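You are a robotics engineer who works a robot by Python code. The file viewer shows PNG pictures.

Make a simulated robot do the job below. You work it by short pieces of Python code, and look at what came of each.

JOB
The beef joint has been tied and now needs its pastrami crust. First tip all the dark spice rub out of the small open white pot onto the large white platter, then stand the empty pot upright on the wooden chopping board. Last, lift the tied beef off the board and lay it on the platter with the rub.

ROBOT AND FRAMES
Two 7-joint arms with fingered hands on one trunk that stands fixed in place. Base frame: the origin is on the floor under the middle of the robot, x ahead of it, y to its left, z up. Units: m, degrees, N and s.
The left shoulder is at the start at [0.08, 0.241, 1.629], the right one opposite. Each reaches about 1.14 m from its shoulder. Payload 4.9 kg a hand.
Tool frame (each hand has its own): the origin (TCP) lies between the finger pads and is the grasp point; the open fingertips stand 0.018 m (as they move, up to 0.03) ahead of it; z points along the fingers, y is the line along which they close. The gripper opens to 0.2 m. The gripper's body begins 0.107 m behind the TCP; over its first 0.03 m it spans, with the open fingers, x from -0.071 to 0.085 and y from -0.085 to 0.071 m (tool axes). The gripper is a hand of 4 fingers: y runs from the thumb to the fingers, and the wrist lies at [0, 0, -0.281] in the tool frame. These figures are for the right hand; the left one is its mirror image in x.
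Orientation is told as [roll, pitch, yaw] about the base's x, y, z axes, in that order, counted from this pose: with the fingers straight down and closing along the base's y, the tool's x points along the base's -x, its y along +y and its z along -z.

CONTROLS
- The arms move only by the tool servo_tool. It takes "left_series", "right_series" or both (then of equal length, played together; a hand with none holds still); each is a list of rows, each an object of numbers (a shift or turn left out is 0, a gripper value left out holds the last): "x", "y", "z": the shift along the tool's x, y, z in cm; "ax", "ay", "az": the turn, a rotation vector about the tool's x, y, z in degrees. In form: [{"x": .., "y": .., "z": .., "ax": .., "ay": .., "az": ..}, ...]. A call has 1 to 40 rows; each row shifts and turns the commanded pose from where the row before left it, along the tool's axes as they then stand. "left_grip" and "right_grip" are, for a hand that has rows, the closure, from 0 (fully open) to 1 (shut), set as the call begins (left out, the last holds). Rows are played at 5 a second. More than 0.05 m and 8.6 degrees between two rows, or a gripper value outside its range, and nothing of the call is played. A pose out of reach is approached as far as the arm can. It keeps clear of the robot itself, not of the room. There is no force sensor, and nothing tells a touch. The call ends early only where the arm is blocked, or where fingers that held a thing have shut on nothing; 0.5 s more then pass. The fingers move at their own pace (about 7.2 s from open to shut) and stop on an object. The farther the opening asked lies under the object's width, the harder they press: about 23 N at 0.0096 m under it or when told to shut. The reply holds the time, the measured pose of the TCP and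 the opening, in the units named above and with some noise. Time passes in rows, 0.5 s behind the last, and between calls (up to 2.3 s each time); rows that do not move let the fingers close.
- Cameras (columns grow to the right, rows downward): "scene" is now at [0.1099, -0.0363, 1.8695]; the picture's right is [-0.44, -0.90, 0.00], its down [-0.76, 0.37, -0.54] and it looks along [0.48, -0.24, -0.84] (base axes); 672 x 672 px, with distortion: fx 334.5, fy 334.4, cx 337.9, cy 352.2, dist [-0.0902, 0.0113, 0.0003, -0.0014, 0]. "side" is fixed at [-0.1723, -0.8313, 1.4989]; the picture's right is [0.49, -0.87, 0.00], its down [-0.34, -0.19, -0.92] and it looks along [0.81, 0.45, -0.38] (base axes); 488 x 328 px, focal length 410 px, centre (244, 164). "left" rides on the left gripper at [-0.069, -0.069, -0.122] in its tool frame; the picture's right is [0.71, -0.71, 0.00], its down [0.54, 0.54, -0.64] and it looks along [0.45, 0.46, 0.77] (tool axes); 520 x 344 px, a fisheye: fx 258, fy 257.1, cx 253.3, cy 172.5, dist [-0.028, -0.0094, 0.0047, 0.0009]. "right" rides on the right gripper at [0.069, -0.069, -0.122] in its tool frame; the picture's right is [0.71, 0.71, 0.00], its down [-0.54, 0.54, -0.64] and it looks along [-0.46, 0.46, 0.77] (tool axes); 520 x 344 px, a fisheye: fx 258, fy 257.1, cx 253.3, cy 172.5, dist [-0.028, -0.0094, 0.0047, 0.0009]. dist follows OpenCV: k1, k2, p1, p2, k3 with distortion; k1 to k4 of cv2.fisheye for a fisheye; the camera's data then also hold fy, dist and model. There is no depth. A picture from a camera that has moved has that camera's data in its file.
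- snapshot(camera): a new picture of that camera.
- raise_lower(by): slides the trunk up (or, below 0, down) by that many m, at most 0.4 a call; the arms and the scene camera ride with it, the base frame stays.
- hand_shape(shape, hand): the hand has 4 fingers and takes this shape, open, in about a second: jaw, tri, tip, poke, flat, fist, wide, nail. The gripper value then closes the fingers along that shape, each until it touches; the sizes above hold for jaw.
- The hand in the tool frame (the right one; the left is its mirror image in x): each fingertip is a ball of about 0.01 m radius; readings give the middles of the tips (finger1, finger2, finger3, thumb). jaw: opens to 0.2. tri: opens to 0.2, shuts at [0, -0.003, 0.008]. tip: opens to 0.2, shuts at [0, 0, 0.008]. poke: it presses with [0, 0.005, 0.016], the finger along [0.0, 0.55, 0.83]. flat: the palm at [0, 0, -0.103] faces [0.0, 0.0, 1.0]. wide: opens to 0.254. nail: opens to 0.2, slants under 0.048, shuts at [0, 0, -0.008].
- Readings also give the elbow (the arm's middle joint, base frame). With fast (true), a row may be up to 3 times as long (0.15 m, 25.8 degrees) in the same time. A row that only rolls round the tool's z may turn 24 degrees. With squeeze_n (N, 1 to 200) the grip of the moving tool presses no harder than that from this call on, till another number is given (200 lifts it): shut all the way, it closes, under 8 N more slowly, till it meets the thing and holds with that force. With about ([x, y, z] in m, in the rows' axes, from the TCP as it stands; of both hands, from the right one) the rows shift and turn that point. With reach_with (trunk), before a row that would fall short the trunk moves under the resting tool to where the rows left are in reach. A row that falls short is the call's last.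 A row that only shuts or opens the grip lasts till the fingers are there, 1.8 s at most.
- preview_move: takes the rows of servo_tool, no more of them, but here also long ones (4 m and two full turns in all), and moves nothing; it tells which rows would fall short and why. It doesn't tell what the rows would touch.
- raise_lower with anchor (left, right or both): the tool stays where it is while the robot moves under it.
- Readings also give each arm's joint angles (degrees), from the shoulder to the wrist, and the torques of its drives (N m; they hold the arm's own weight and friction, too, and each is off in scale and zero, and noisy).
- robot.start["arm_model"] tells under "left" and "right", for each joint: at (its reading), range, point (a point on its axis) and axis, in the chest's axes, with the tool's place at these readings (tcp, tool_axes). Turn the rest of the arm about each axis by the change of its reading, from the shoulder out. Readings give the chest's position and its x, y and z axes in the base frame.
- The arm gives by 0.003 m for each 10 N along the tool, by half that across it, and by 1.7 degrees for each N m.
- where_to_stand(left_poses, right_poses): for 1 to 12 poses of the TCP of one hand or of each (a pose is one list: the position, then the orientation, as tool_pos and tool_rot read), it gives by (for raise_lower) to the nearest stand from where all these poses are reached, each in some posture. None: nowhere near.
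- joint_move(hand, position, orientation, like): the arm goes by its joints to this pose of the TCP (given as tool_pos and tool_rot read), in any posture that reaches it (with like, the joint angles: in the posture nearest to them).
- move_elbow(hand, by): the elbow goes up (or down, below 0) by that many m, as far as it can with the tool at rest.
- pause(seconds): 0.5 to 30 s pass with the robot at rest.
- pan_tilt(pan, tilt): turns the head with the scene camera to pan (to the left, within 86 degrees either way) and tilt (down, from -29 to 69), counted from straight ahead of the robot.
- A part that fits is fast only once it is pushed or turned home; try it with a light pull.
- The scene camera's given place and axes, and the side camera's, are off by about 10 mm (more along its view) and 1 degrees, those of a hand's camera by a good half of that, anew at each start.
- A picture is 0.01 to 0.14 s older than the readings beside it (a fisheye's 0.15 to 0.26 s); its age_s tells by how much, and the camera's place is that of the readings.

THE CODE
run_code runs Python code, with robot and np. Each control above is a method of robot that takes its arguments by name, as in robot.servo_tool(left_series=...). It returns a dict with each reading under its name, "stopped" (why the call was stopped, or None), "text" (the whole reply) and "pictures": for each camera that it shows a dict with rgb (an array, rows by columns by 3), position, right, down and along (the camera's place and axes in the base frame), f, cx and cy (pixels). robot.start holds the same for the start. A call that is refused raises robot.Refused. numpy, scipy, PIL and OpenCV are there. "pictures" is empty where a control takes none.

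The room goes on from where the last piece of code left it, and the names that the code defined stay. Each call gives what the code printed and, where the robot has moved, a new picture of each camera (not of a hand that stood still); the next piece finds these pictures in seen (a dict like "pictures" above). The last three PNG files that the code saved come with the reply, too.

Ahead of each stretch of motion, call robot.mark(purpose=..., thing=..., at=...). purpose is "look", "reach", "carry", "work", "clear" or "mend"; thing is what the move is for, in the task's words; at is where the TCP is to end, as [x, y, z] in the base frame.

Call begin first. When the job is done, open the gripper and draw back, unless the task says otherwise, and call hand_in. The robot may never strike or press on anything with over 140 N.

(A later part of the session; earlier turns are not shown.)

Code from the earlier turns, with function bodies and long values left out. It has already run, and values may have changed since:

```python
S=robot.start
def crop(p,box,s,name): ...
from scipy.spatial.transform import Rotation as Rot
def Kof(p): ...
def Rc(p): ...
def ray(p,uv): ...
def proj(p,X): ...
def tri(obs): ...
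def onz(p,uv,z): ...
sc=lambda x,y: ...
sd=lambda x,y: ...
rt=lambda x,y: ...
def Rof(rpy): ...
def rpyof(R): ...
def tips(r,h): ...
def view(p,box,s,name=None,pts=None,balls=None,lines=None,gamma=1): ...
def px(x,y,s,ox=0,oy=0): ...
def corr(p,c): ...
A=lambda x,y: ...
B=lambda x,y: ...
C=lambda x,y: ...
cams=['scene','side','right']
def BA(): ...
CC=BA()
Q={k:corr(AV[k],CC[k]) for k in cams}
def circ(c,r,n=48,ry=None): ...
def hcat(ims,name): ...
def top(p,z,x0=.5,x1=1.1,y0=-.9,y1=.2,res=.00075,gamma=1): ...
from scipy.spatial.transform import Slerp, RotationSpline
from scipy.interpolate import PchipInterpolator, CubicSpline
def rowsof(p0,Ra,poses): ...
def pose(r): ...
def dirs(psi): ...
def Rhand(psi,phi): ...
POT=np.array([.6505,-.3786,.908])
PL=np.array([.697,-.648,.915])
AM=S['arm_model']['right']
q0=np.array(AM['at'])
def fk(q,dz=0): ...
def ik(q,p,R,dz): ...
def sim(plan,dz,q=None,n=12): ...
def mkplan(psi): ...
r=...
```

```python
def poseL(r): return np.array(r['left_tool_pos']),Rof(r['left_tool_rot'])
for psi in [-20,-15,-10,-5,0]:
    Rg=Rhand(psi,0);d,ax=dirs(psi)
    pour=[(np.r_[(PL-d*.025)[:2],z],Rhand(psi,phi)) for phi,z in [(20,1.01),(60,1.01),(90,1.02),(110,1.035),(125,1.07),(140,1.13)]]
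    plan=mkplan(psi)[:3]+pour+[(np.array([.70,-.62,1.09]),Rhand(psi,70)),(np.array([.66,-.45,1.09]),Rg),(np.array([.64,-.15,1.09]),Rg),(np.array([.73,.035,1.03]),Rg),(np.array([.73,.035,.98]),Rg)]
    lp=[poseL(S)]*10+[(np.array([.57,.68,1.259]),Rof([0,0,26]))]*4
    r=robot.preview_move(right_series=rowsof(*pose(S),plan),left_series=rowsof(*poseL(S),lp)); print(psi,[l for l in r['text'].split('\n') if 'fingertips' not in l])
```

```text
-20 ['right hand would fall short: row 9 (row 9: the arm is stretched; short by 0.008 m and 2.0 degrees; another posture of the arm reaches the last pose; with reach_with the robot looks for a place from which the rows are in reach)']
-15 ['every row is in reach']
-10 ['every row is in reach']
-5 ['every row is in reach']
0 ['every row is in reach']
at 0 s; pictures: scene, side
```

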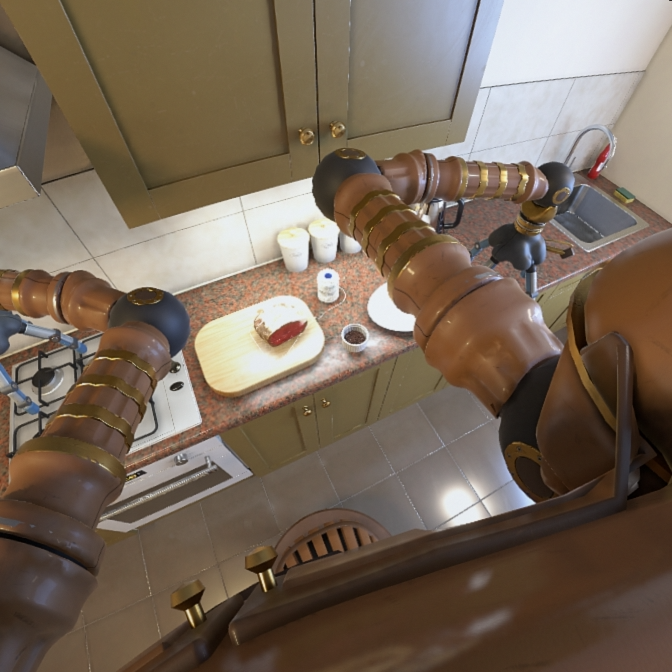

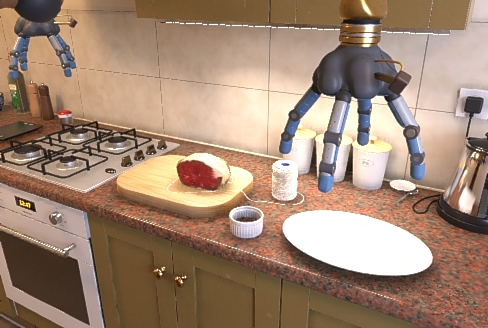

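```python
def path(start,way,n,ease=True,wrot=.25):
    ps=np.array([start[0]]+[w[0] for w in way]); Rs=Rot.from_matrix([start[1]]+[w[1] for w in way])
    ds=np.hypot(np.linalg.norm(np.diff(ps,axis=0),axis=1),wrot*(Rs[:-1].inv()*Rs[1:]).magnitude())+1e-6
    s=np.r_[0,np.cumsum(ds)]; s/=s[-1]
    k=np.arange(n)+.5; m=min(3.,n/2.); v=np.minimum(1,np.minimum(k,n-k)/m) if ease else np.ones(n)
    t=np.clip(np.cumsum(v)/v.sum(),0,1)
    return list(zip(PchipInterpolator(s,ps)(t),Slerp(s,Rs)(t).as_matrix()))
def chk(rows):
    a=np.array([list(r.values()) for r in rows]); print('rows',len(a),'max cm',np.linalg.norm(a[:,:3],axis=1).max().round(2),'max deg',np.linalg.norm(a[:,3:],axis=1).max().round(2))
def show(r):
    for k in ['stopped','clock','right_tool_pos','right_tool_rot','right_gripper_width','right_fingertips','right_joint angles','right_joint torques','right_elbow','chest position']: print(k,r.get(k))
    print(r['text'].split('\n')[0])
PSI=-6; Rg=Rhand(PSI,0); pg=POT+[0,0,.029]-Rg[:,2]*.008
pre=pg+[0,0,.07]
rows=rowsof(*pose(S),path(pose(S),[(pre+[-.025,-.04,.055],Rg),(pre,Rg)],15)); chk(rows)
print(robot.preview_move(right_series=rows)['text'].split('\n')[0])
robot.mark(purpose='reach',thing='small open white pot',at=[float(v) for v in pg])
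r=robot.servo_tool(right_series=rows,right_grip=1-.118/.2); show(r); print(r['pictures'].keys()); r1=r
```

```text
rows 15 max cm 3.64 max deg 1.7
every row is in reach
stopped None
clock 4.0
right_tool_pos [0.6527, -0.3779, 1.0173]
right_tool_rot [11.4, 11.2, -4.8]
right_gripper_width 0.118
right_fingertips [[0.0685, 0.0005, 0.0077], [-0.0002, 0.0694, 0.0077], [-0.069, -0.0008, 0.0075], [-0.001, -0.0692, 0.0078]]
right_joint angles [-19.8, 73.5, 114.5, 76.2, 98.6, 78.4, 34.0]
right_joint torques [0.47, 31.17, -9.4, 2.75, -0.26, 0.36, -0.11]
right_elbow [0.4913, -0.132, 1.486]
chest position [0.0086, -0.0008, 1.6283]
clock: 4.0
dict_keys([])
at 4 s; pictures: scene, right, side
```

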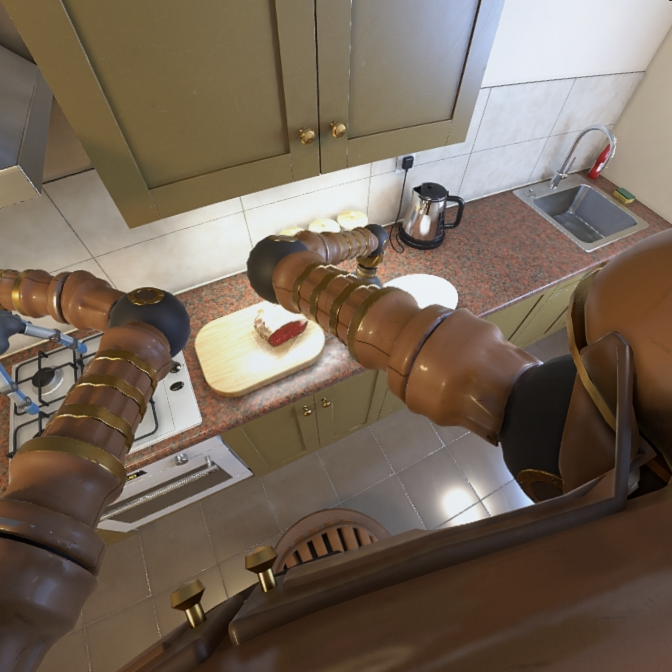

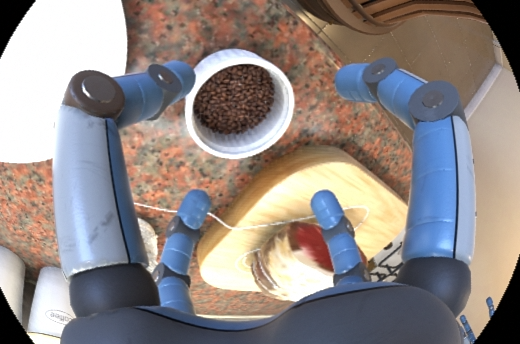

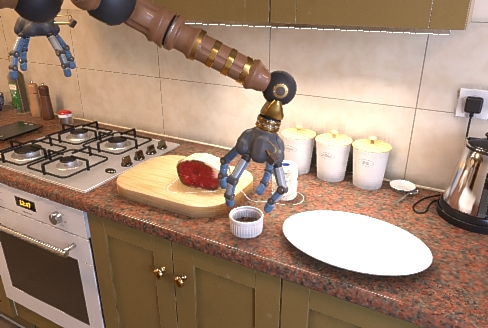

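```python
def snap(cam,n=5):
    ims=[robot.snapshot(camera=cam)['pictures'][cam] for i in range(n)]
    q=dict(ims[-1]); q['rgb']=np.mean([i['rgb'] for i in ims],0).astype(np.uint8); return q
V1={k:snap(k) for k in cams}; Q1={k:corr(V1[k],CC[k]) for k in cams}
print(pre,rpyof(Rg))
T1=tips(r1,'right');print(T1)
view(Q1['right'],(120,30,420,320),4.5,'a.png',balls=T1,lines=[circ([.6505,-.3786,.956],.045),circ([.6505,-.3786,.908],.042)])
view(Q1['side'],(200,120,310,245),9,'b.png',balls=T1)
```

```text
[ 0.65188771 -0.38031368  1.01469009] [11.461884   11.23917655 -4.86845658]
[[ 0.58446678 -0.37015112  1.02329766]
 [ 0.65990962 -0.30870784  1.02331299]
 [ 0.71875333 -0.38274598  0.9965307 ]
 [ 0.64400293 -0.44369604  0.99618787]]
at 4 s; pictures: a.png, b.png
```

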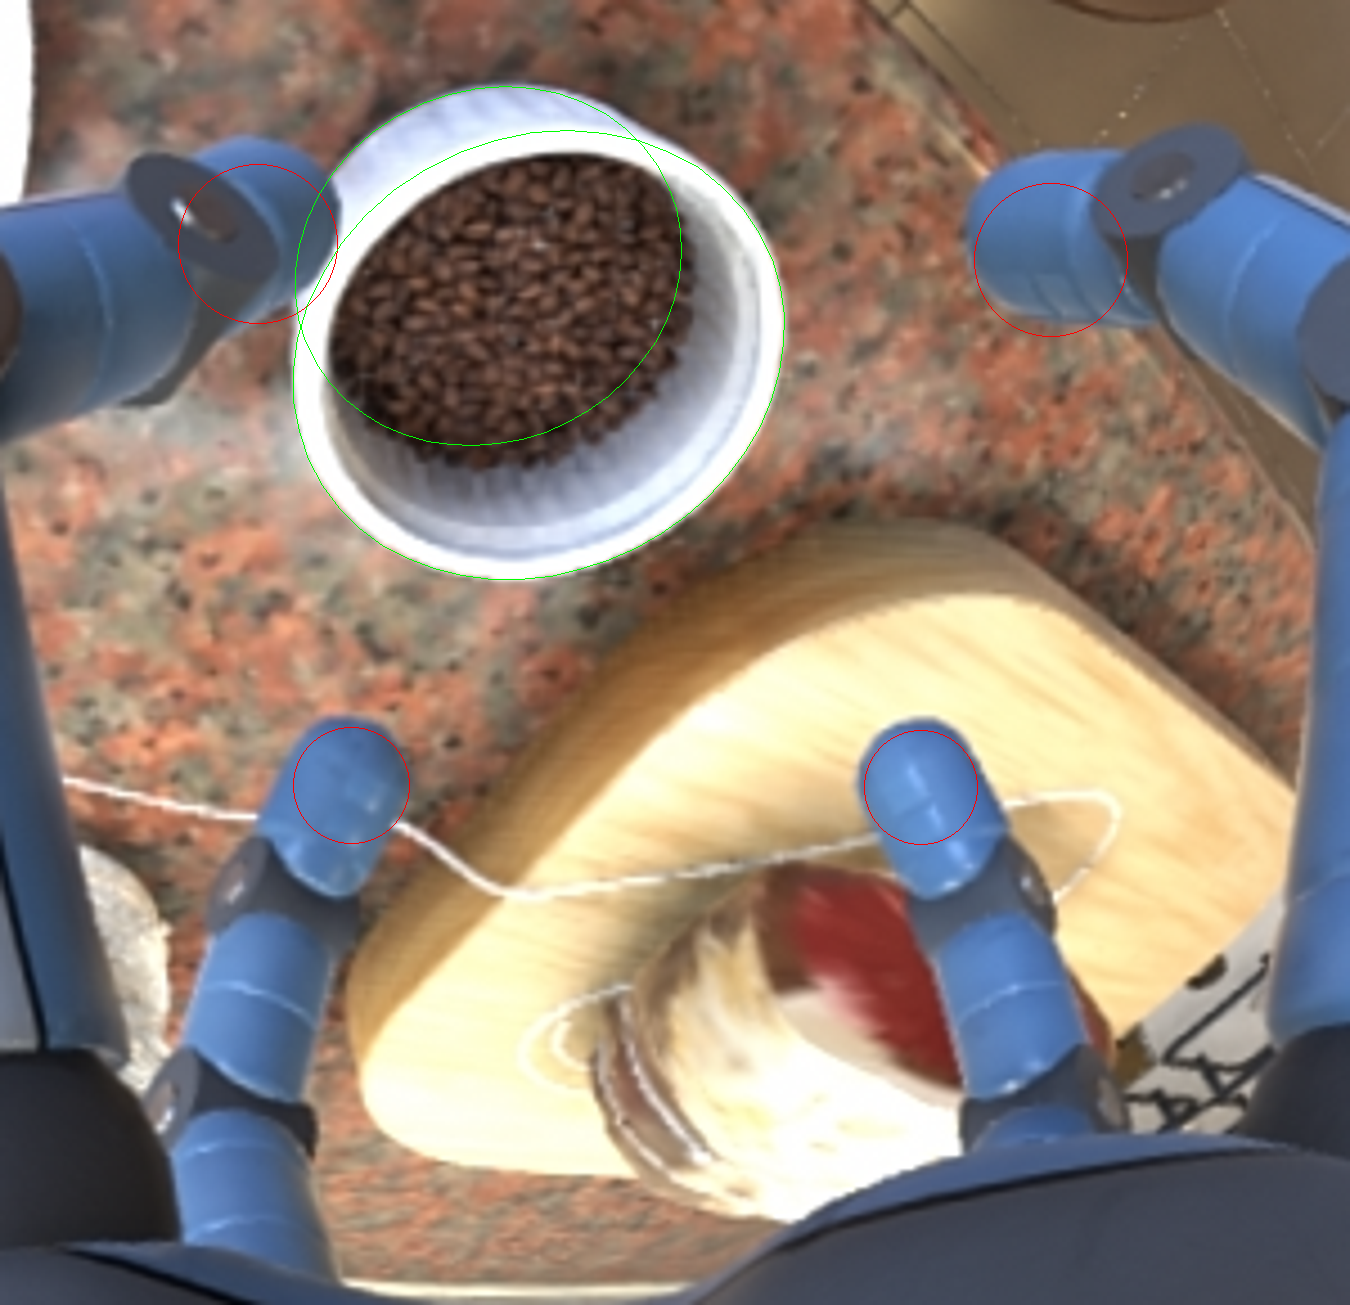

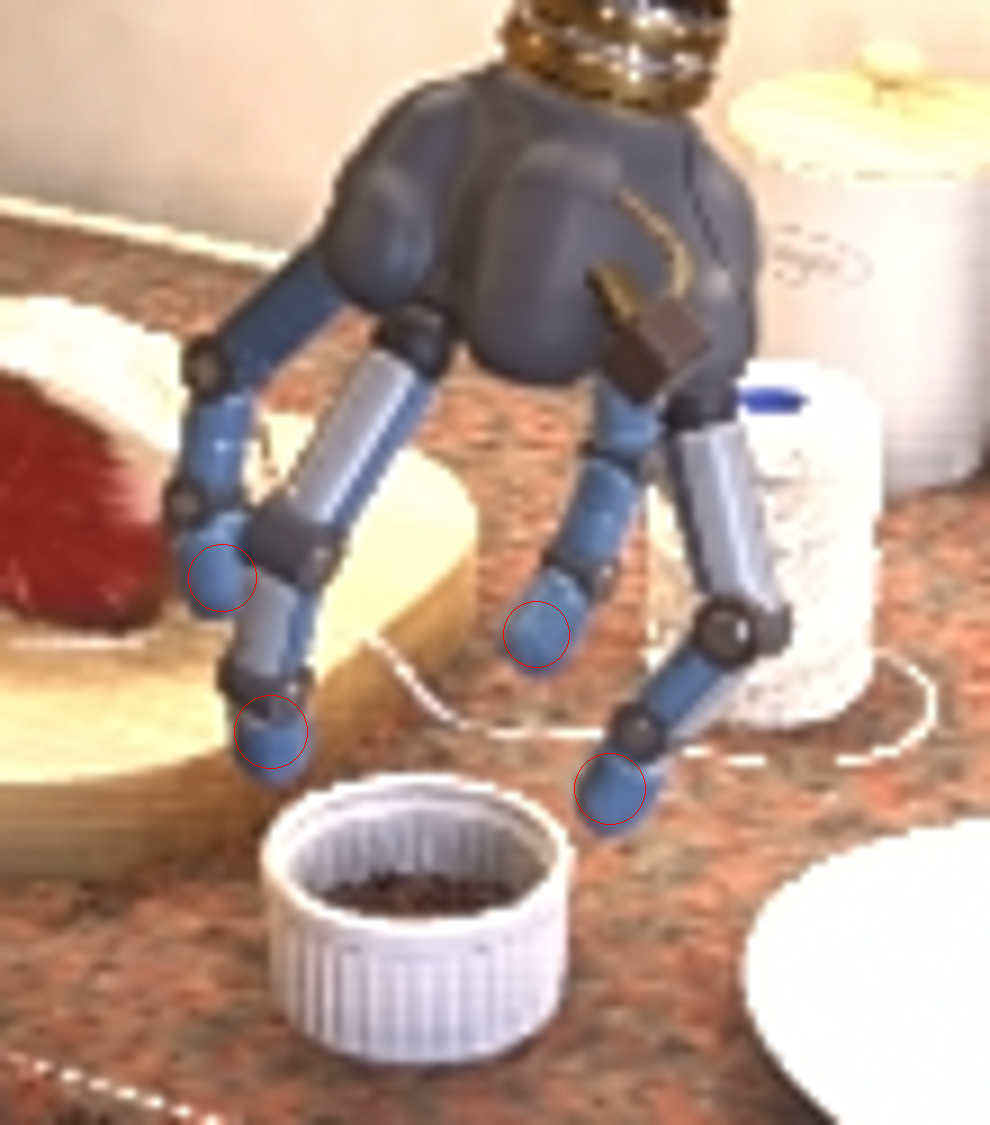

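```python
pg=POT+[0,0,.0305]-Rg[:,2]*.008
robot.mark(purpose='reach',thing='small open white pot',at=[float(v) for v in pg])
rows=rowsof(*pose(r1),path(pose(r1),[(pg,Rg)],6))
r=robot.servo_tool(right_series=rows); show(r); print(pg,tips(r,'right'))
V2a=snap('right',2)
if r['stopped'] is None and np.linalg.norm(np.array(r['right_tool_pos'])-pg)<.004:
    r=robot.servo_tool(right_series=[{}],right_grip=1-.07/.2,squeeze_n=15); show(r)
r2=r; T2=tips(r2,'right'); print(T2,np.linalg.norm((T2-POT)[:,:2],axis=1))
V2={k:snap(k) for k in cams}; Q2={k:corr(V2[k],CC[k]) for k in cams}
L=[circ([.6505,-.3786,.956],.045),circ([.6505,-.3786,.908],.042)]
view(Q2['right'],(100,30,420,320),4,'a.png',balls=T2,lines=L)
view(Q2['side'],(200,150,310,255),9,'b.png',balls=T2,lines=L)
```

```text
stopped None
clock 5.6
right_tool_pos [0.6504, -0.3826, 0.9443]
right_tool_rot [11.5, 11.2, -4.7]
right_gripper_width 0.118
right_fingertips [[0.0685, 0.0005, 0.0077], [-0.0002, 0.0694, 0.0077], [-0.069, -0.0008, 0.0075], [-0.001, -0.0692, 0.0078]]
right_joint angles [-16.1, 68.0, 116.4, 66.9, 100.2, 73.9, 37.2]
right_joint torques [0.4, 31.28, -8.23, 2.58, -0.14, 0.3, -0.14]
right_elbow [0.482, -0.162, 1.4454]
chest position [0.0085, -0.0009, 1.6283]
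clock: 5.6
[ 0.65188771 -0.38031368  0.94619009] [[ 0.5821551  -0.37495732  0.95030112]
 [ 0.65751146 -0.31340813  0.95043206]
 [ 0.716463   -0.38731765  0.92353191]
 [ 0.64179844 -0.44837209  0.92307441]]
stopped None
clock 7.1
right_tool_pos [0.6505, -0.3826, 0.9441]
right_tool_rot [11.4, 11.3, -4.8]
right_gripper_width 0.0842
right_fingertips [[0.0499, -0.0004, 0.0066], [0.0005, 0.0509, 0.0079], [-0.0507, -0.0002, 0.0082], [0.0001, -0.0502, 0.0074]]
right_joint angles [-16.2, 68.0, 116.4, 67.0, 100.2, 73.8, 37.2]
right_joint torques [0.93, 31.24, -9.0, 2.11, -0.36, 0.54, -0.07]
right_elbow [0.482, -0.162, 1.4454]
chest position [0.0087, -0.001, 1.6282]
clock: 7.1
[[ 0.60053657 -0.37748881  0.94745581]
 [ 0.65476959 -0.33132013  0.94646968]
 [ 0.69858476 -0.38520804  0.92624437]
 [ 0.64305307 -0.42988966  0.92727616]] [0.04997578 0.04747226 0.04853669 0.05182746]
at 7 s; pictures: scene, right, side, a.png, b.png
```

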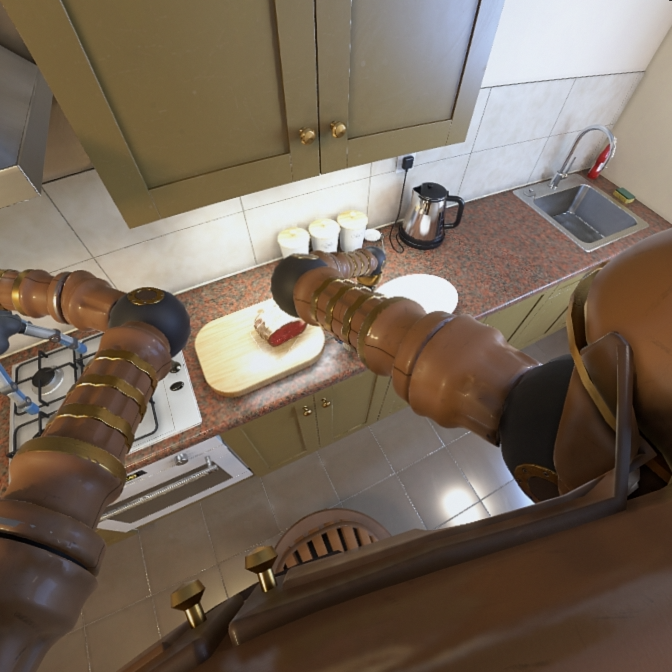

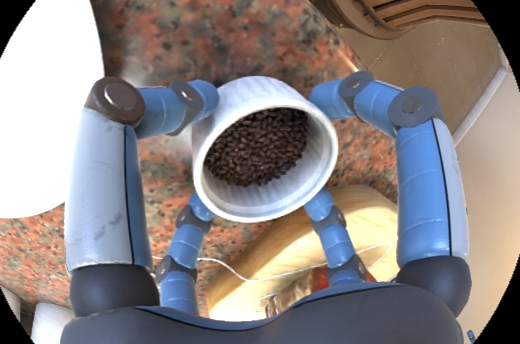

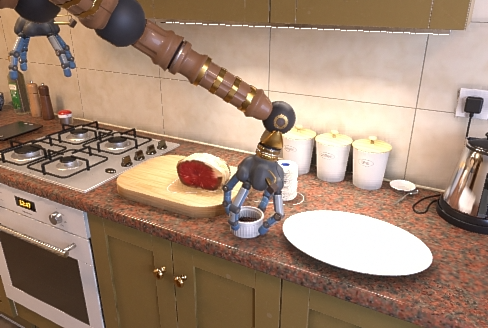

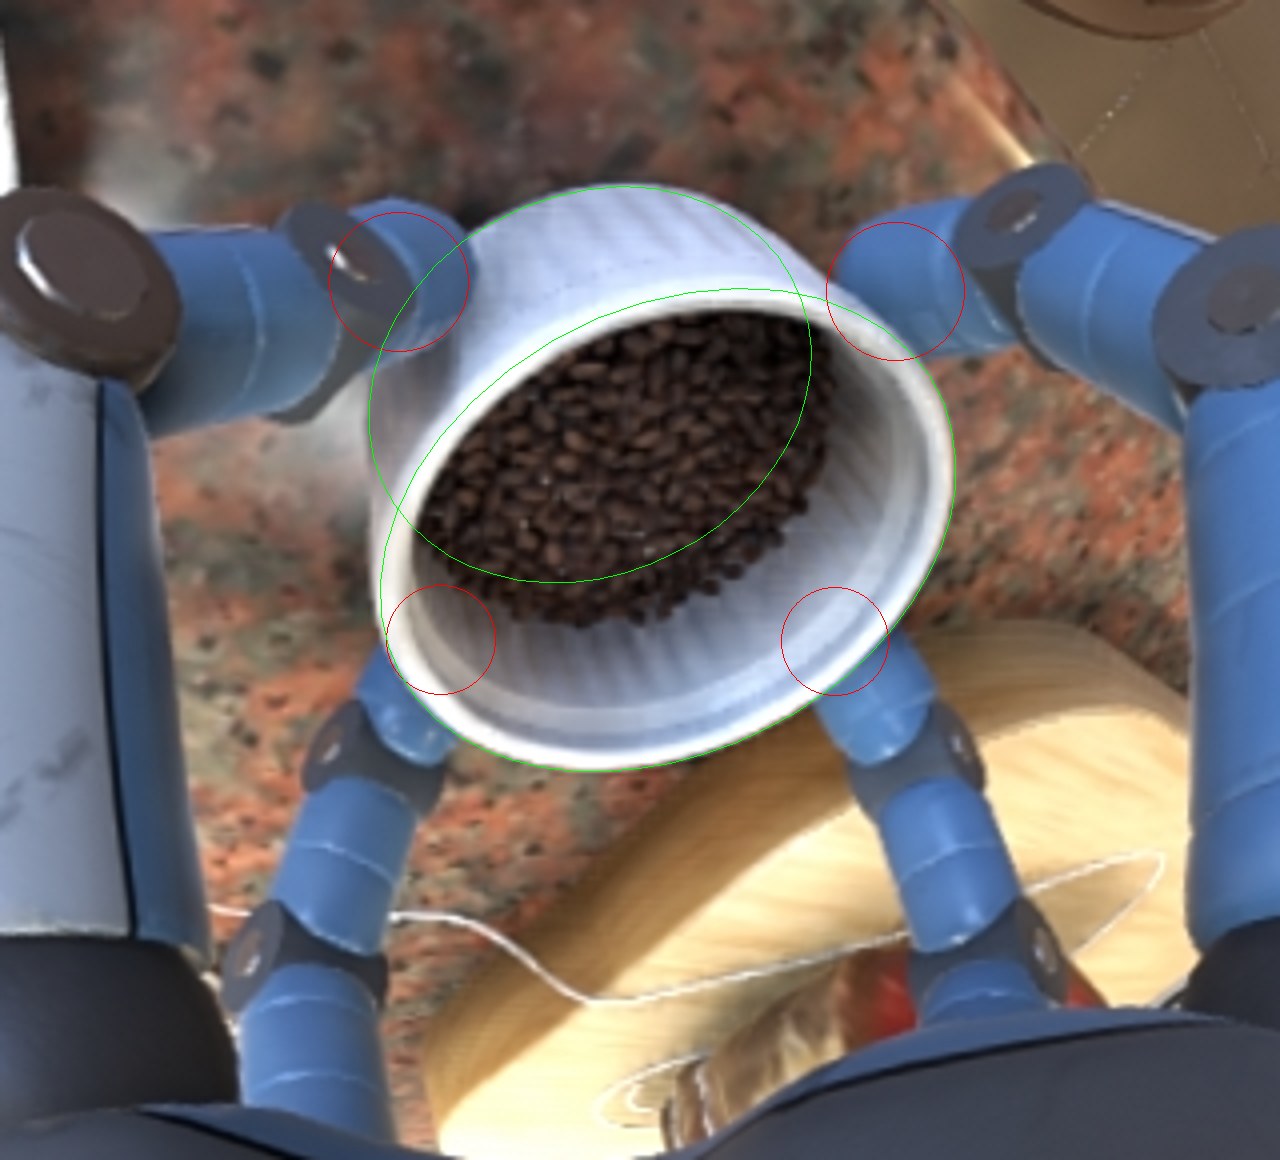

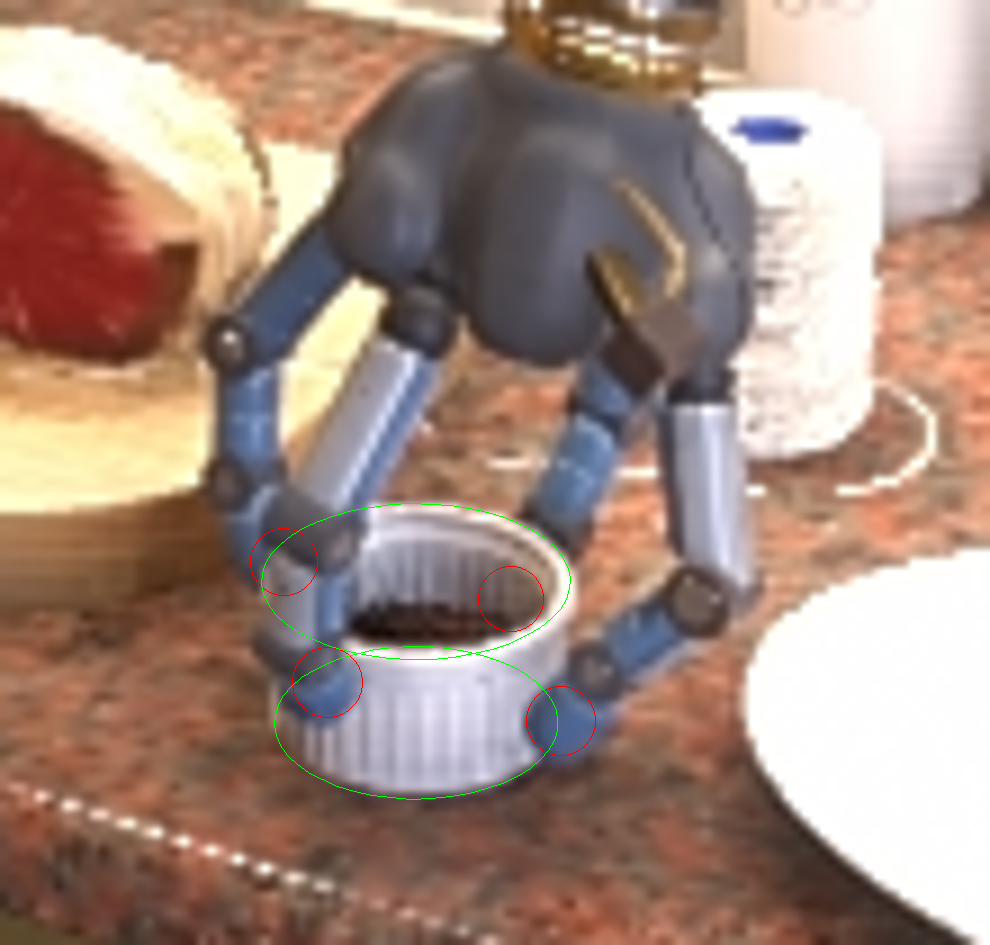

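```python
CMD=(pre+(pg-pose(r1)[0]),Rg@pose(r1)[1].T@Rg)
print(CMD[0],rpyof(CMD[1]))
p2,R2=pose(r2); d,ax=dirs(PSI)
POTc=POT+[0,-.001,0]
baseT=Rg.T@(POTc-CMD[0]); nT=Rg.T@np.array([0,0,1.]); lipT=Rg.T@(POTc+[0,0,.048]+d*.044-CMD[0])
SP=[]
for u in [(1,0),(0,1),(-1,0),(0,-1)]:
    for rr,z,s in [(.05,.008,.012),(.063,-.012,.014),(.078,-.048,.017),(.052,-.1,.017),(.045,-.13,.031)]: SP.append([u[0]*rr,u[1]*rr,z,s])
SP+=[[0,0,-.15,.05],[0,0,-.2,.036],[0,0,-.24,.038],[0,0,-.281,.047],[.075,-.075,-.122,.025]]; SP=np.array(SP)
def surf(X):
    e=np.hypot((X[:,0]-PL[0])/.145,(X[:,1]-PL[1])/.2)
    return np.where(e<1,.94,np.where(X[:,0]>.50,.908,0))
def clear(p,R):
    X=p+SP[:,:3]@R.T; c=X[:,2]-SP[:,3]-surf(X); return c.min().round(3),int(c.argmin())
LIP=PL-d*.012
def pourpose(phi):
    R=Rhand(PSI,phi); lz=float(PchipInterpolator([0,35,60,90,105,115,125,135,145],[1.04,1.005,.985,.975,.978,.99,1.02,1.06,1.10])(phi))
    return np.r_[LIP[:2],lz]-R@lipT,R
for phi in [35,50,60,75,90,100,105,110,115,120,125,130,135,140,145]:
    p,R=pourpose(phi); print(phi,p.round(3),clear(p,R),'wrist',(p-R[:,2]*.281).round(3),'potlow',round((p+R@baseT)[2]-.042*np.sin(np.radians(phi)),3))
carry=path(CMD,[(CMD[0]+[0,-.004,.045],Rg),(np.array([.665,-.45,1.025]),Rg),(np.array([.705,-.59,1.03]),Rhand(PSI,12)),pourpose(35)],17)
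phis=[38,43,49,55,61,66,70,74,77,80,83,86,89,92,95,98,101,104,107,110,113,116,119,122,125,128,130]
rows=rowsof(*CMD,carry);chk(rows)
print(robot.preview_move(right_series=rowsof(*CMD,carry[::2]+[pourpose(f) for f in phis+[135,140,145]]))['text'])
```

```text
[ 0.65107543 -0.38272737  0.94358019] [11.52372865 11.27842558 -4.93687931]
35 [ 0.732 -0.694  1.022] (np.float64(0.051), 0) wrist [ 0.674 -0.623  1.287] potlow 0.967
50 [ 0.728 -0.689  1.019] (np.float64(0.041), 0) wrist [ 0.629 -0.567  1.252] potlow 0.962
60 [ 0.725 -0.685  1.019] (np.float64(0.037), 0) wrist [ 0.602 -0.533  1.221] potlow 0.963
75 [ 0.719 -0.677  1.02 ] (np.float64(0.034), 0) wrist [ 0.567 -0.49   1.165] potlow 0.968
90 [ 0.711 -0.668  1.022] (np.float64(0.025), 2) wrist [ 0.541 -0.458  1.099] potlow 0.977
100 [ 0.706 -0.661  1.025] (np.float64(0.018), 2) wrist [ 0.53  -0.444  1.054] potlow 0.987
105 [ 0.703 -0.658  1.026] (np.float64(0.015), 2) wrist [ 0.526 -0.44   1.031] potlow 0.992
110 [ 0.701 -0.655  1.031] (np.float64(0.015), 2) wrist [ 0.524 -0.437  1.011] potlow 1.001
115 [ 0.698 -0.652  1.038] (np.float64(0.015), 4) wrist [ 0.523 -0.436  0.994] potlow 1.012
120 [ 0.695 -0.648  1.05 ] (np.float64(0.016), 4) wrist [ 0.524 -0.437  0.982] potlow 1.029
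125 [ 0.693 -0.645  1.065] (np.float64(0.019), 23) wrist [ 0.526 -0.439  0.974] potlow 1.049
130 [ 0.69  -0.642  1.083] (np.float64(0.014), 23) wrist [ 0.529 -0.443  0.969] potlow 1.072
135 [ 0.688 -0.639  1.102] (np.float64(0.011), 23) wrist [ 0.533 -0.448  0.966] potlow 1.095
140 [ 0.686 -0.637  1.12 ] (np.float64(0.007), 23) wrist [ 0.539 -0.456  0.962] potlow 1.118
145 [ 0.684 -0.634  1.137] (np.float64(0.005), 23) wrist [ 0.546 -0.464  0.96 ] potlow 1.14
rows 17 max cm 3.52 max deg 4.71
every row is in reach
right fingertips at the last pose, as now bent (base frame): [[0.673, -0.676, 1.116], [0.73, -0.632, 1.116], [0.701, -0.597, 1.172], [0.645, -0.642, 1.172]]
at 7 s; pictures: scene, side
```

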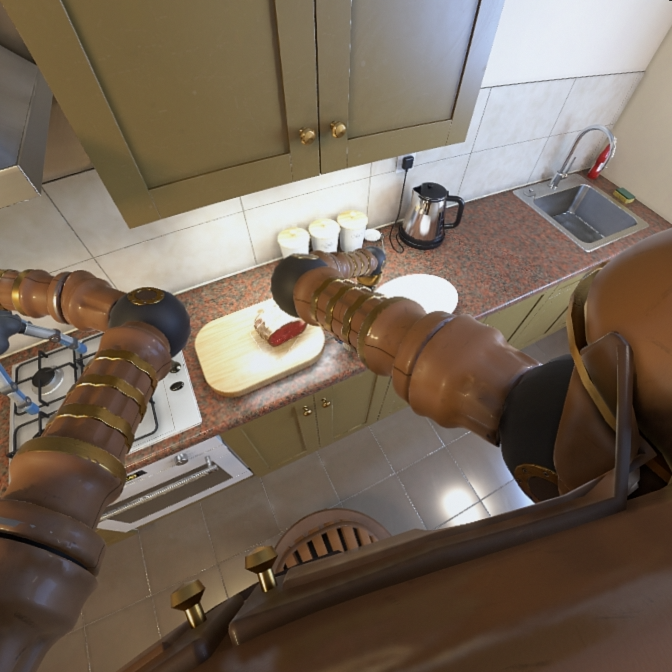

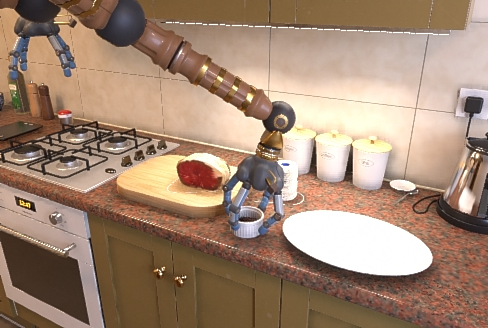

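```python
def go(poses,purpose,thing,**kw):
    global CMD
    rows=rowsof(*CMD,poses); chk(rows)
    robot.mark(purpose=purpose,thing=thing,at=[round(float(v),4) for v in poses[-1][0]])
    r=robot.servo_tool(right_series=rows,**kw); CMD=poses[-1]; show(r); print('cmd',CMD[0].round(4),rpyof(CMD[1]).round(1)); return r
r3=go(carry,'carry','small open white pot')
V3={k:snap(k) for k in cams}; Q3={k:corr(V3[k],CC[k]) for k in cams}
def potlines(p,R):
    return [p+((L-(POTc-Rg@baseT))@Rg)@R.T for L in [circ(POTc+[0,0,.048],.045),circ(POTc,.042)]]
PLL=[circ([.697,-.648,.938],.125,ry=.18)]
view(Q3['right'],(0,0,520,344),2.6,'a.png',lines=potlines(*pose(r3))+PLL,pts=[PL])
view(Q3['side'],(260,100,460,300),5,'b.png',lines=potlines(*pose(r3))+PLL,pts=[PL])
```

```text
rows 17 max cm 3.52 max deg 4.71
stopped None
clock 11.5
right_tool_pos [0.7331, -0.6901, 1.0235]
right_tool_rot [-13.6, -13.4, -4.2]
right_gripper_width 0.0845
right_fingertips [[0.0504, 0.0004, 0.007], [0.0005, 0.0509, 0.0079], [-0.0507, -0.0002, 0.0082], [0.0001, -0.0502, 0.0074]]
right_joint angles [-0.2, 69.0, 105.3, 63.8, 111.5, 49.7, 22.4]
right_joint torques [0.83, 34.55, -10.67, 3.6, 0.18, -0.74, -0.15]
right_elbow [0.495, -0.2791, 1.4591]
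chest position [0.0097, -0.0023, 1.6299]
clock: 11.5
cmd [ 0.732  -0.6936  1.0217] [-13.7 -13.3  -4.4]
at 12 s; pictures: scene, right, side, a.png, b.png
```

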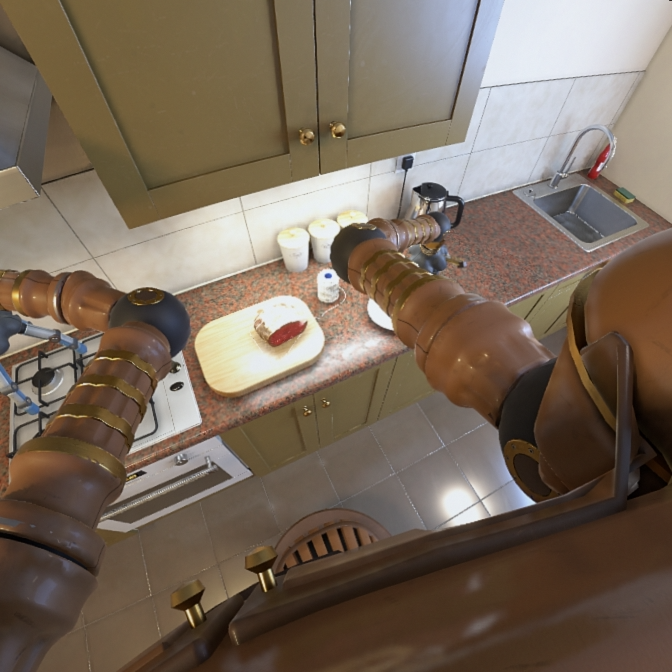

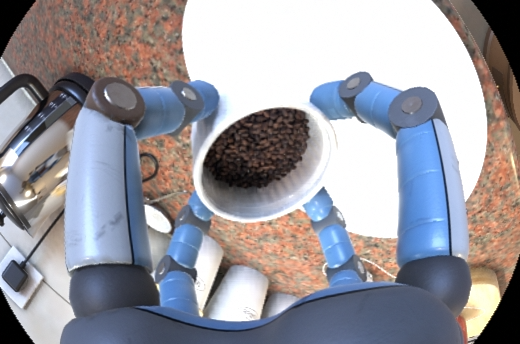

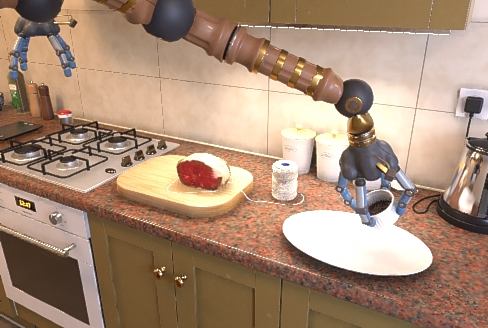

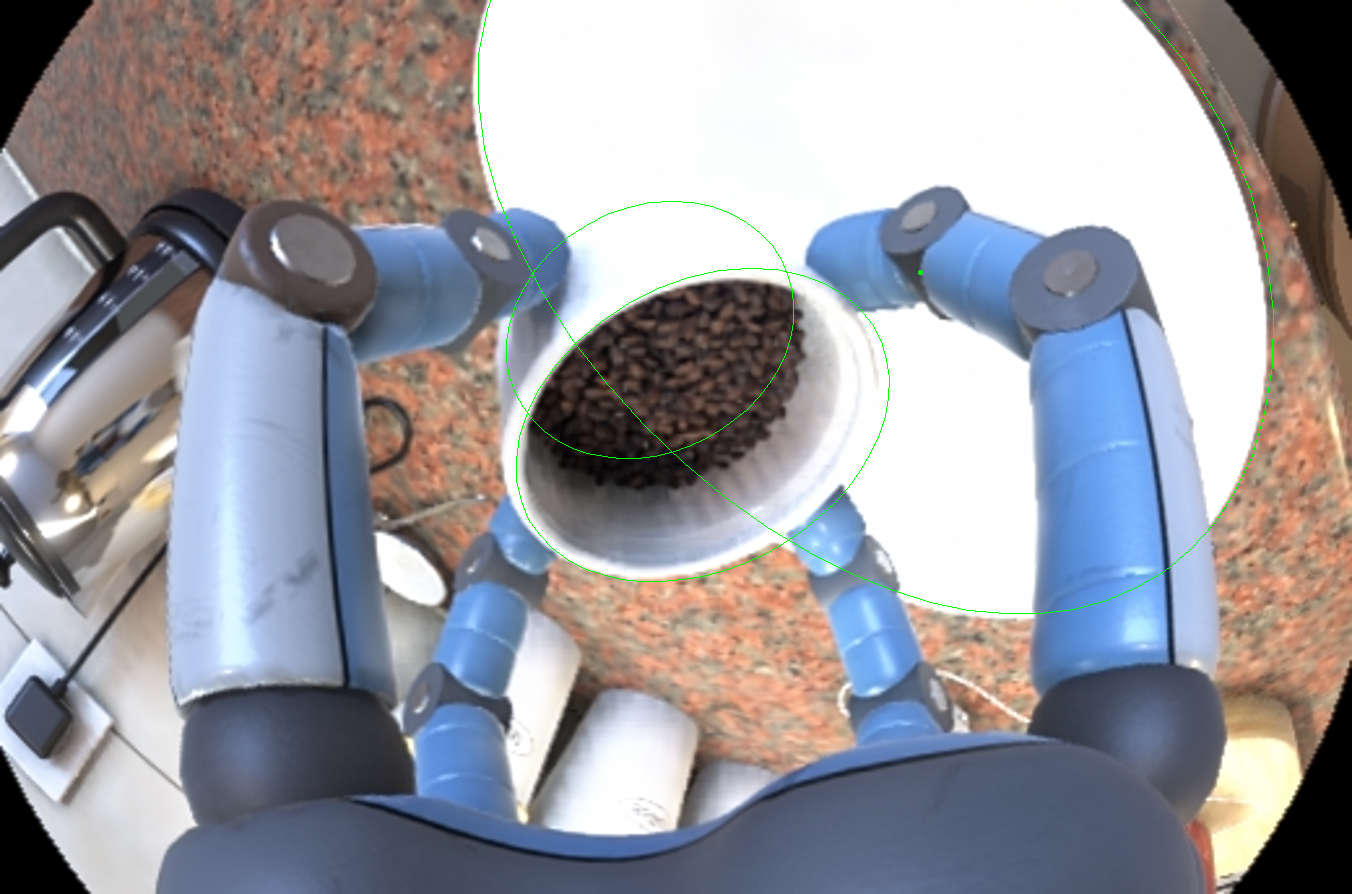

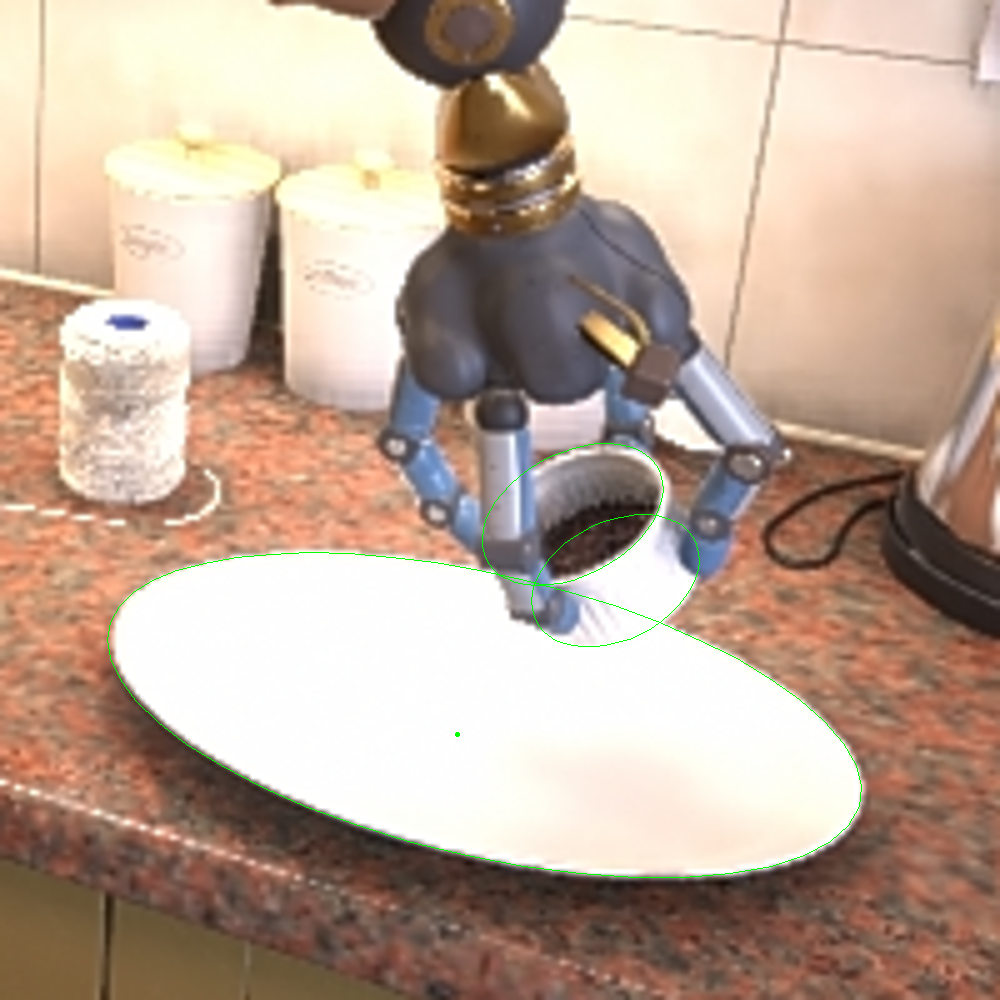

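```python
phis=[38,43,49,55,60,64,68,71,74,77,80,83,86,89,92,95,98,101,104,107,110,113,116,118]
ps=[pourpose(f) for f in phis]
t=robot.preview_move(right_series=rowsof(*CMD,ps))['text']; print(t)
assert t.startswith('every')
r4=go(ps,'work','dark spice rub')
V4={k:snap(k,3) for k in cams}; Q4={k:corr(V4[k],CC[k]) for k in cams}
view(Q4['right'],(0,0,520,344),2.6,'a.png')
view(Q4['side'],(220,140,460,310),5,'b.png')
```

```text
every row is in reach
right fingertips at the last pose, as now bent (base frame): [[0.678, -0.681, 1.012], [0.734, -0.637, 1.012], [0.724, -0.625, 1.082], [0.668, -0.671, 1.082]]
rows 24 max cm 0.54 max deg 6.0
stopped None
clock 16.8
right_tool_pos [0.6968, -0.6466, 1.0447]
right_tool_rot [-106.7, -43.9, 50.5]
right_gripper_width 0.0845
right_fingertips [[0.0504, 0.0004, 0.007], [0.0005, 0.0509, 0.0079], [-0.0507, -0.0002, 0.0082], [0.0001, -0.0502, 0.0074]]
right_joint angles [-24.7, 30.0, 96.8, 55.9, 143.0, -44.4, 46.3]
right_joint torques [0.66, 18.18, -5.52, 14.37, 0.1, -2.0, -0.15]
right_elbow [0.2935, -0.1871, 1.2392]
chest position [0.0084, -0.0012, 1.6294]
clock: 16.8
cmd [ 0.6964 -0.6497  1.044 ] [-106.7  -43.8   50.7]
at 18 s; pictures: scene, right, side, a.png, b.png
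```

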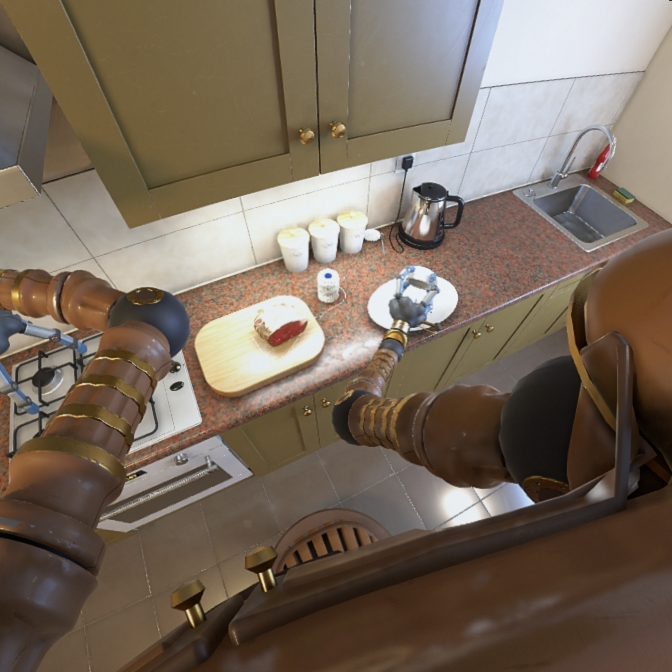

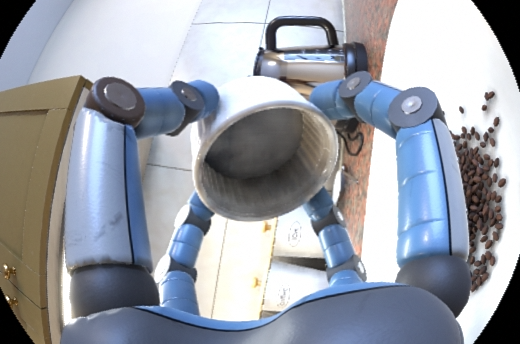

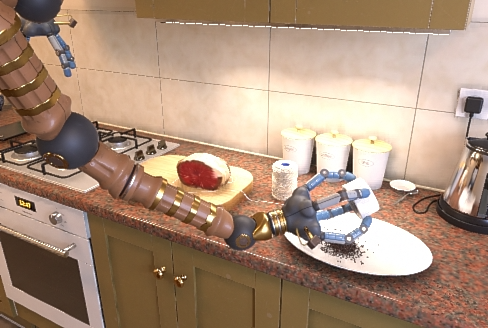

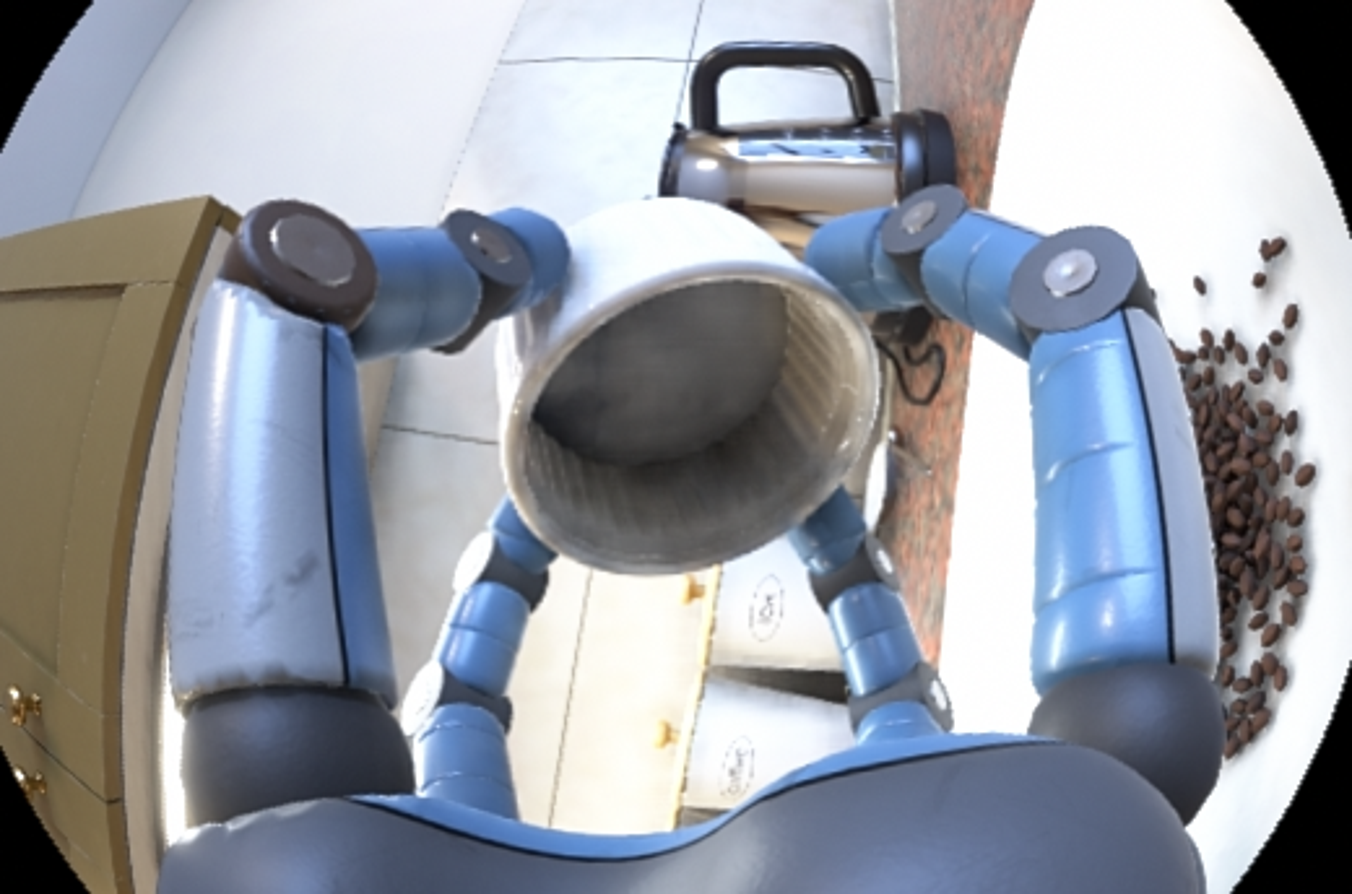

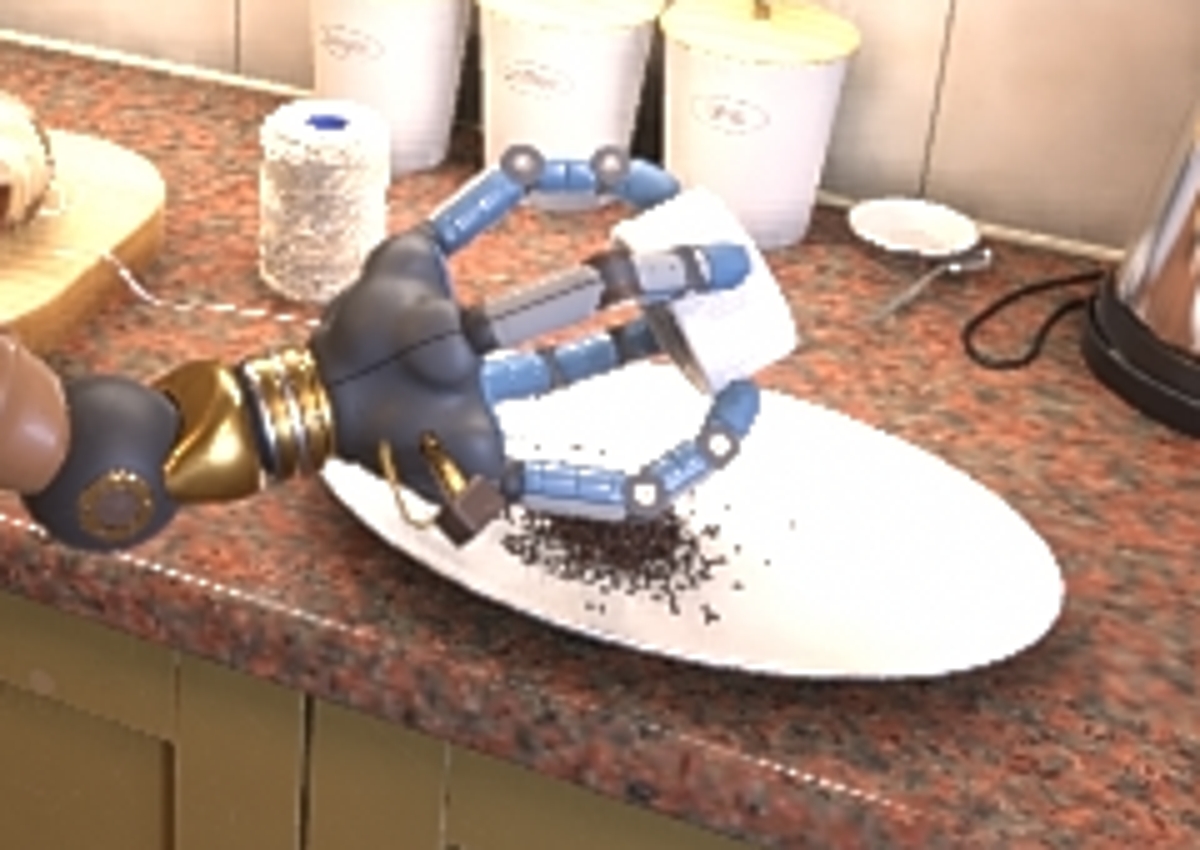

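```python
view(Q4['scene'],(355,250,475,350),9,'a.png')
for uv in [(35,335),(80,390),(70,130)]:
    o,dd=ray(Q['scene'],px(*uv,2)); print('hood',(o+dd*(.16-o[1])/dd[1]).round(3))
BZ=.944
SET=np.array([.725,.03,BZ]); ps_=SET-Rg@baseT; print(ps_)
way=[(np.array([.705,-.655,1.055]),Rhand(PSI,95)),(np.array([.71,-.655,1.06]),Rhand(PSI,70)),(np.array([.695,-.60,1.065]),Rhand(PSI,38)),(np.array([.635,-.42,1.08]),Rhand(PSI,12)),(np.array([.61,-.24,1.085]),Rg),(np.array([.63,-.07,1.075]),Rg),(np.array([.695,.015,1.045]),Rg),(ps_+[0,0,.02],Rg)]
back=path(CMD,way,36,wrot=.3); chk(rowsof(*CMD,back))
def leftpath(ang,n0,n1,n):
    p,R=poseL(r4); sh=np.array([.08,.241,0]); out=[]
    for i in range(1,n+1):
        t=np.clip((i-n0)/(n1-n0),0,1); t=t*t*(3-2*t); Rz=Rot.from_euler('z',ang*t,degrees=True).as_matrix(); out.append((sh+Rz@(p-sh),Rz@R))
    return rowsof(p,R,out)
for ang in [0,10,15,20,25]:
    t=robot.preview_move(right_series=rowsof(*CMD,back+[(ps_,Rg),(ps_+[0,0,.11],Rg)]),left_series=leftpath(ang,8,22,38))['text']; print(ang,[l for l in t.split('\n') if 'fingertips' not in l])
for p,R in back[14:]: print(p.round(3),end=' ')
```

```text
hood [0.681 0.16  1.652]
hood [0.688 0.16  1.606]
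hood [1.138 0.16  1.659]
[0.72557543 0.02687263 0.97958019]
rows 36 max cm 4.02 max deg 6.9
0 ['every row is in reach']
10 ['every row is in reach']
15 ['every row is in reach']
20 ['every row is in reach']
25 ['every row is in reach']
[ 0.683 -0.566  1.068] [ 0.673 -0.54   1.071] [ 0.662 -0.51   1.074] [ 0.651 -0.478  1.076] [ 0.641 -0.446  1.079] [ 0.634 -0.415  1.08 ] [ 0.628 -0.383  1.082] [ 0.621 -0.349  1.083] [ 0.616 -0.315  1.084] [ 0.612 -0.28   1.085] [ 0.61  -0.245  1.085] [ 0.611 -0.209  1.085] [ 0.614 -0.172  1.083] [ 0.618 -0.135  1.081] [ 0.624 -0.099  1.078] [ 0.631 -0.066  1.075] [ 0.648 -0.033  1.068] [ 0.672 -0.003  1.058] [0.696 0.016 1.044] [0.713 0.024 1.023] [0.722 0.027 1.006] [0.726 0.027 1.   ]
at 18 s; pictures: scene, side, a.png
```

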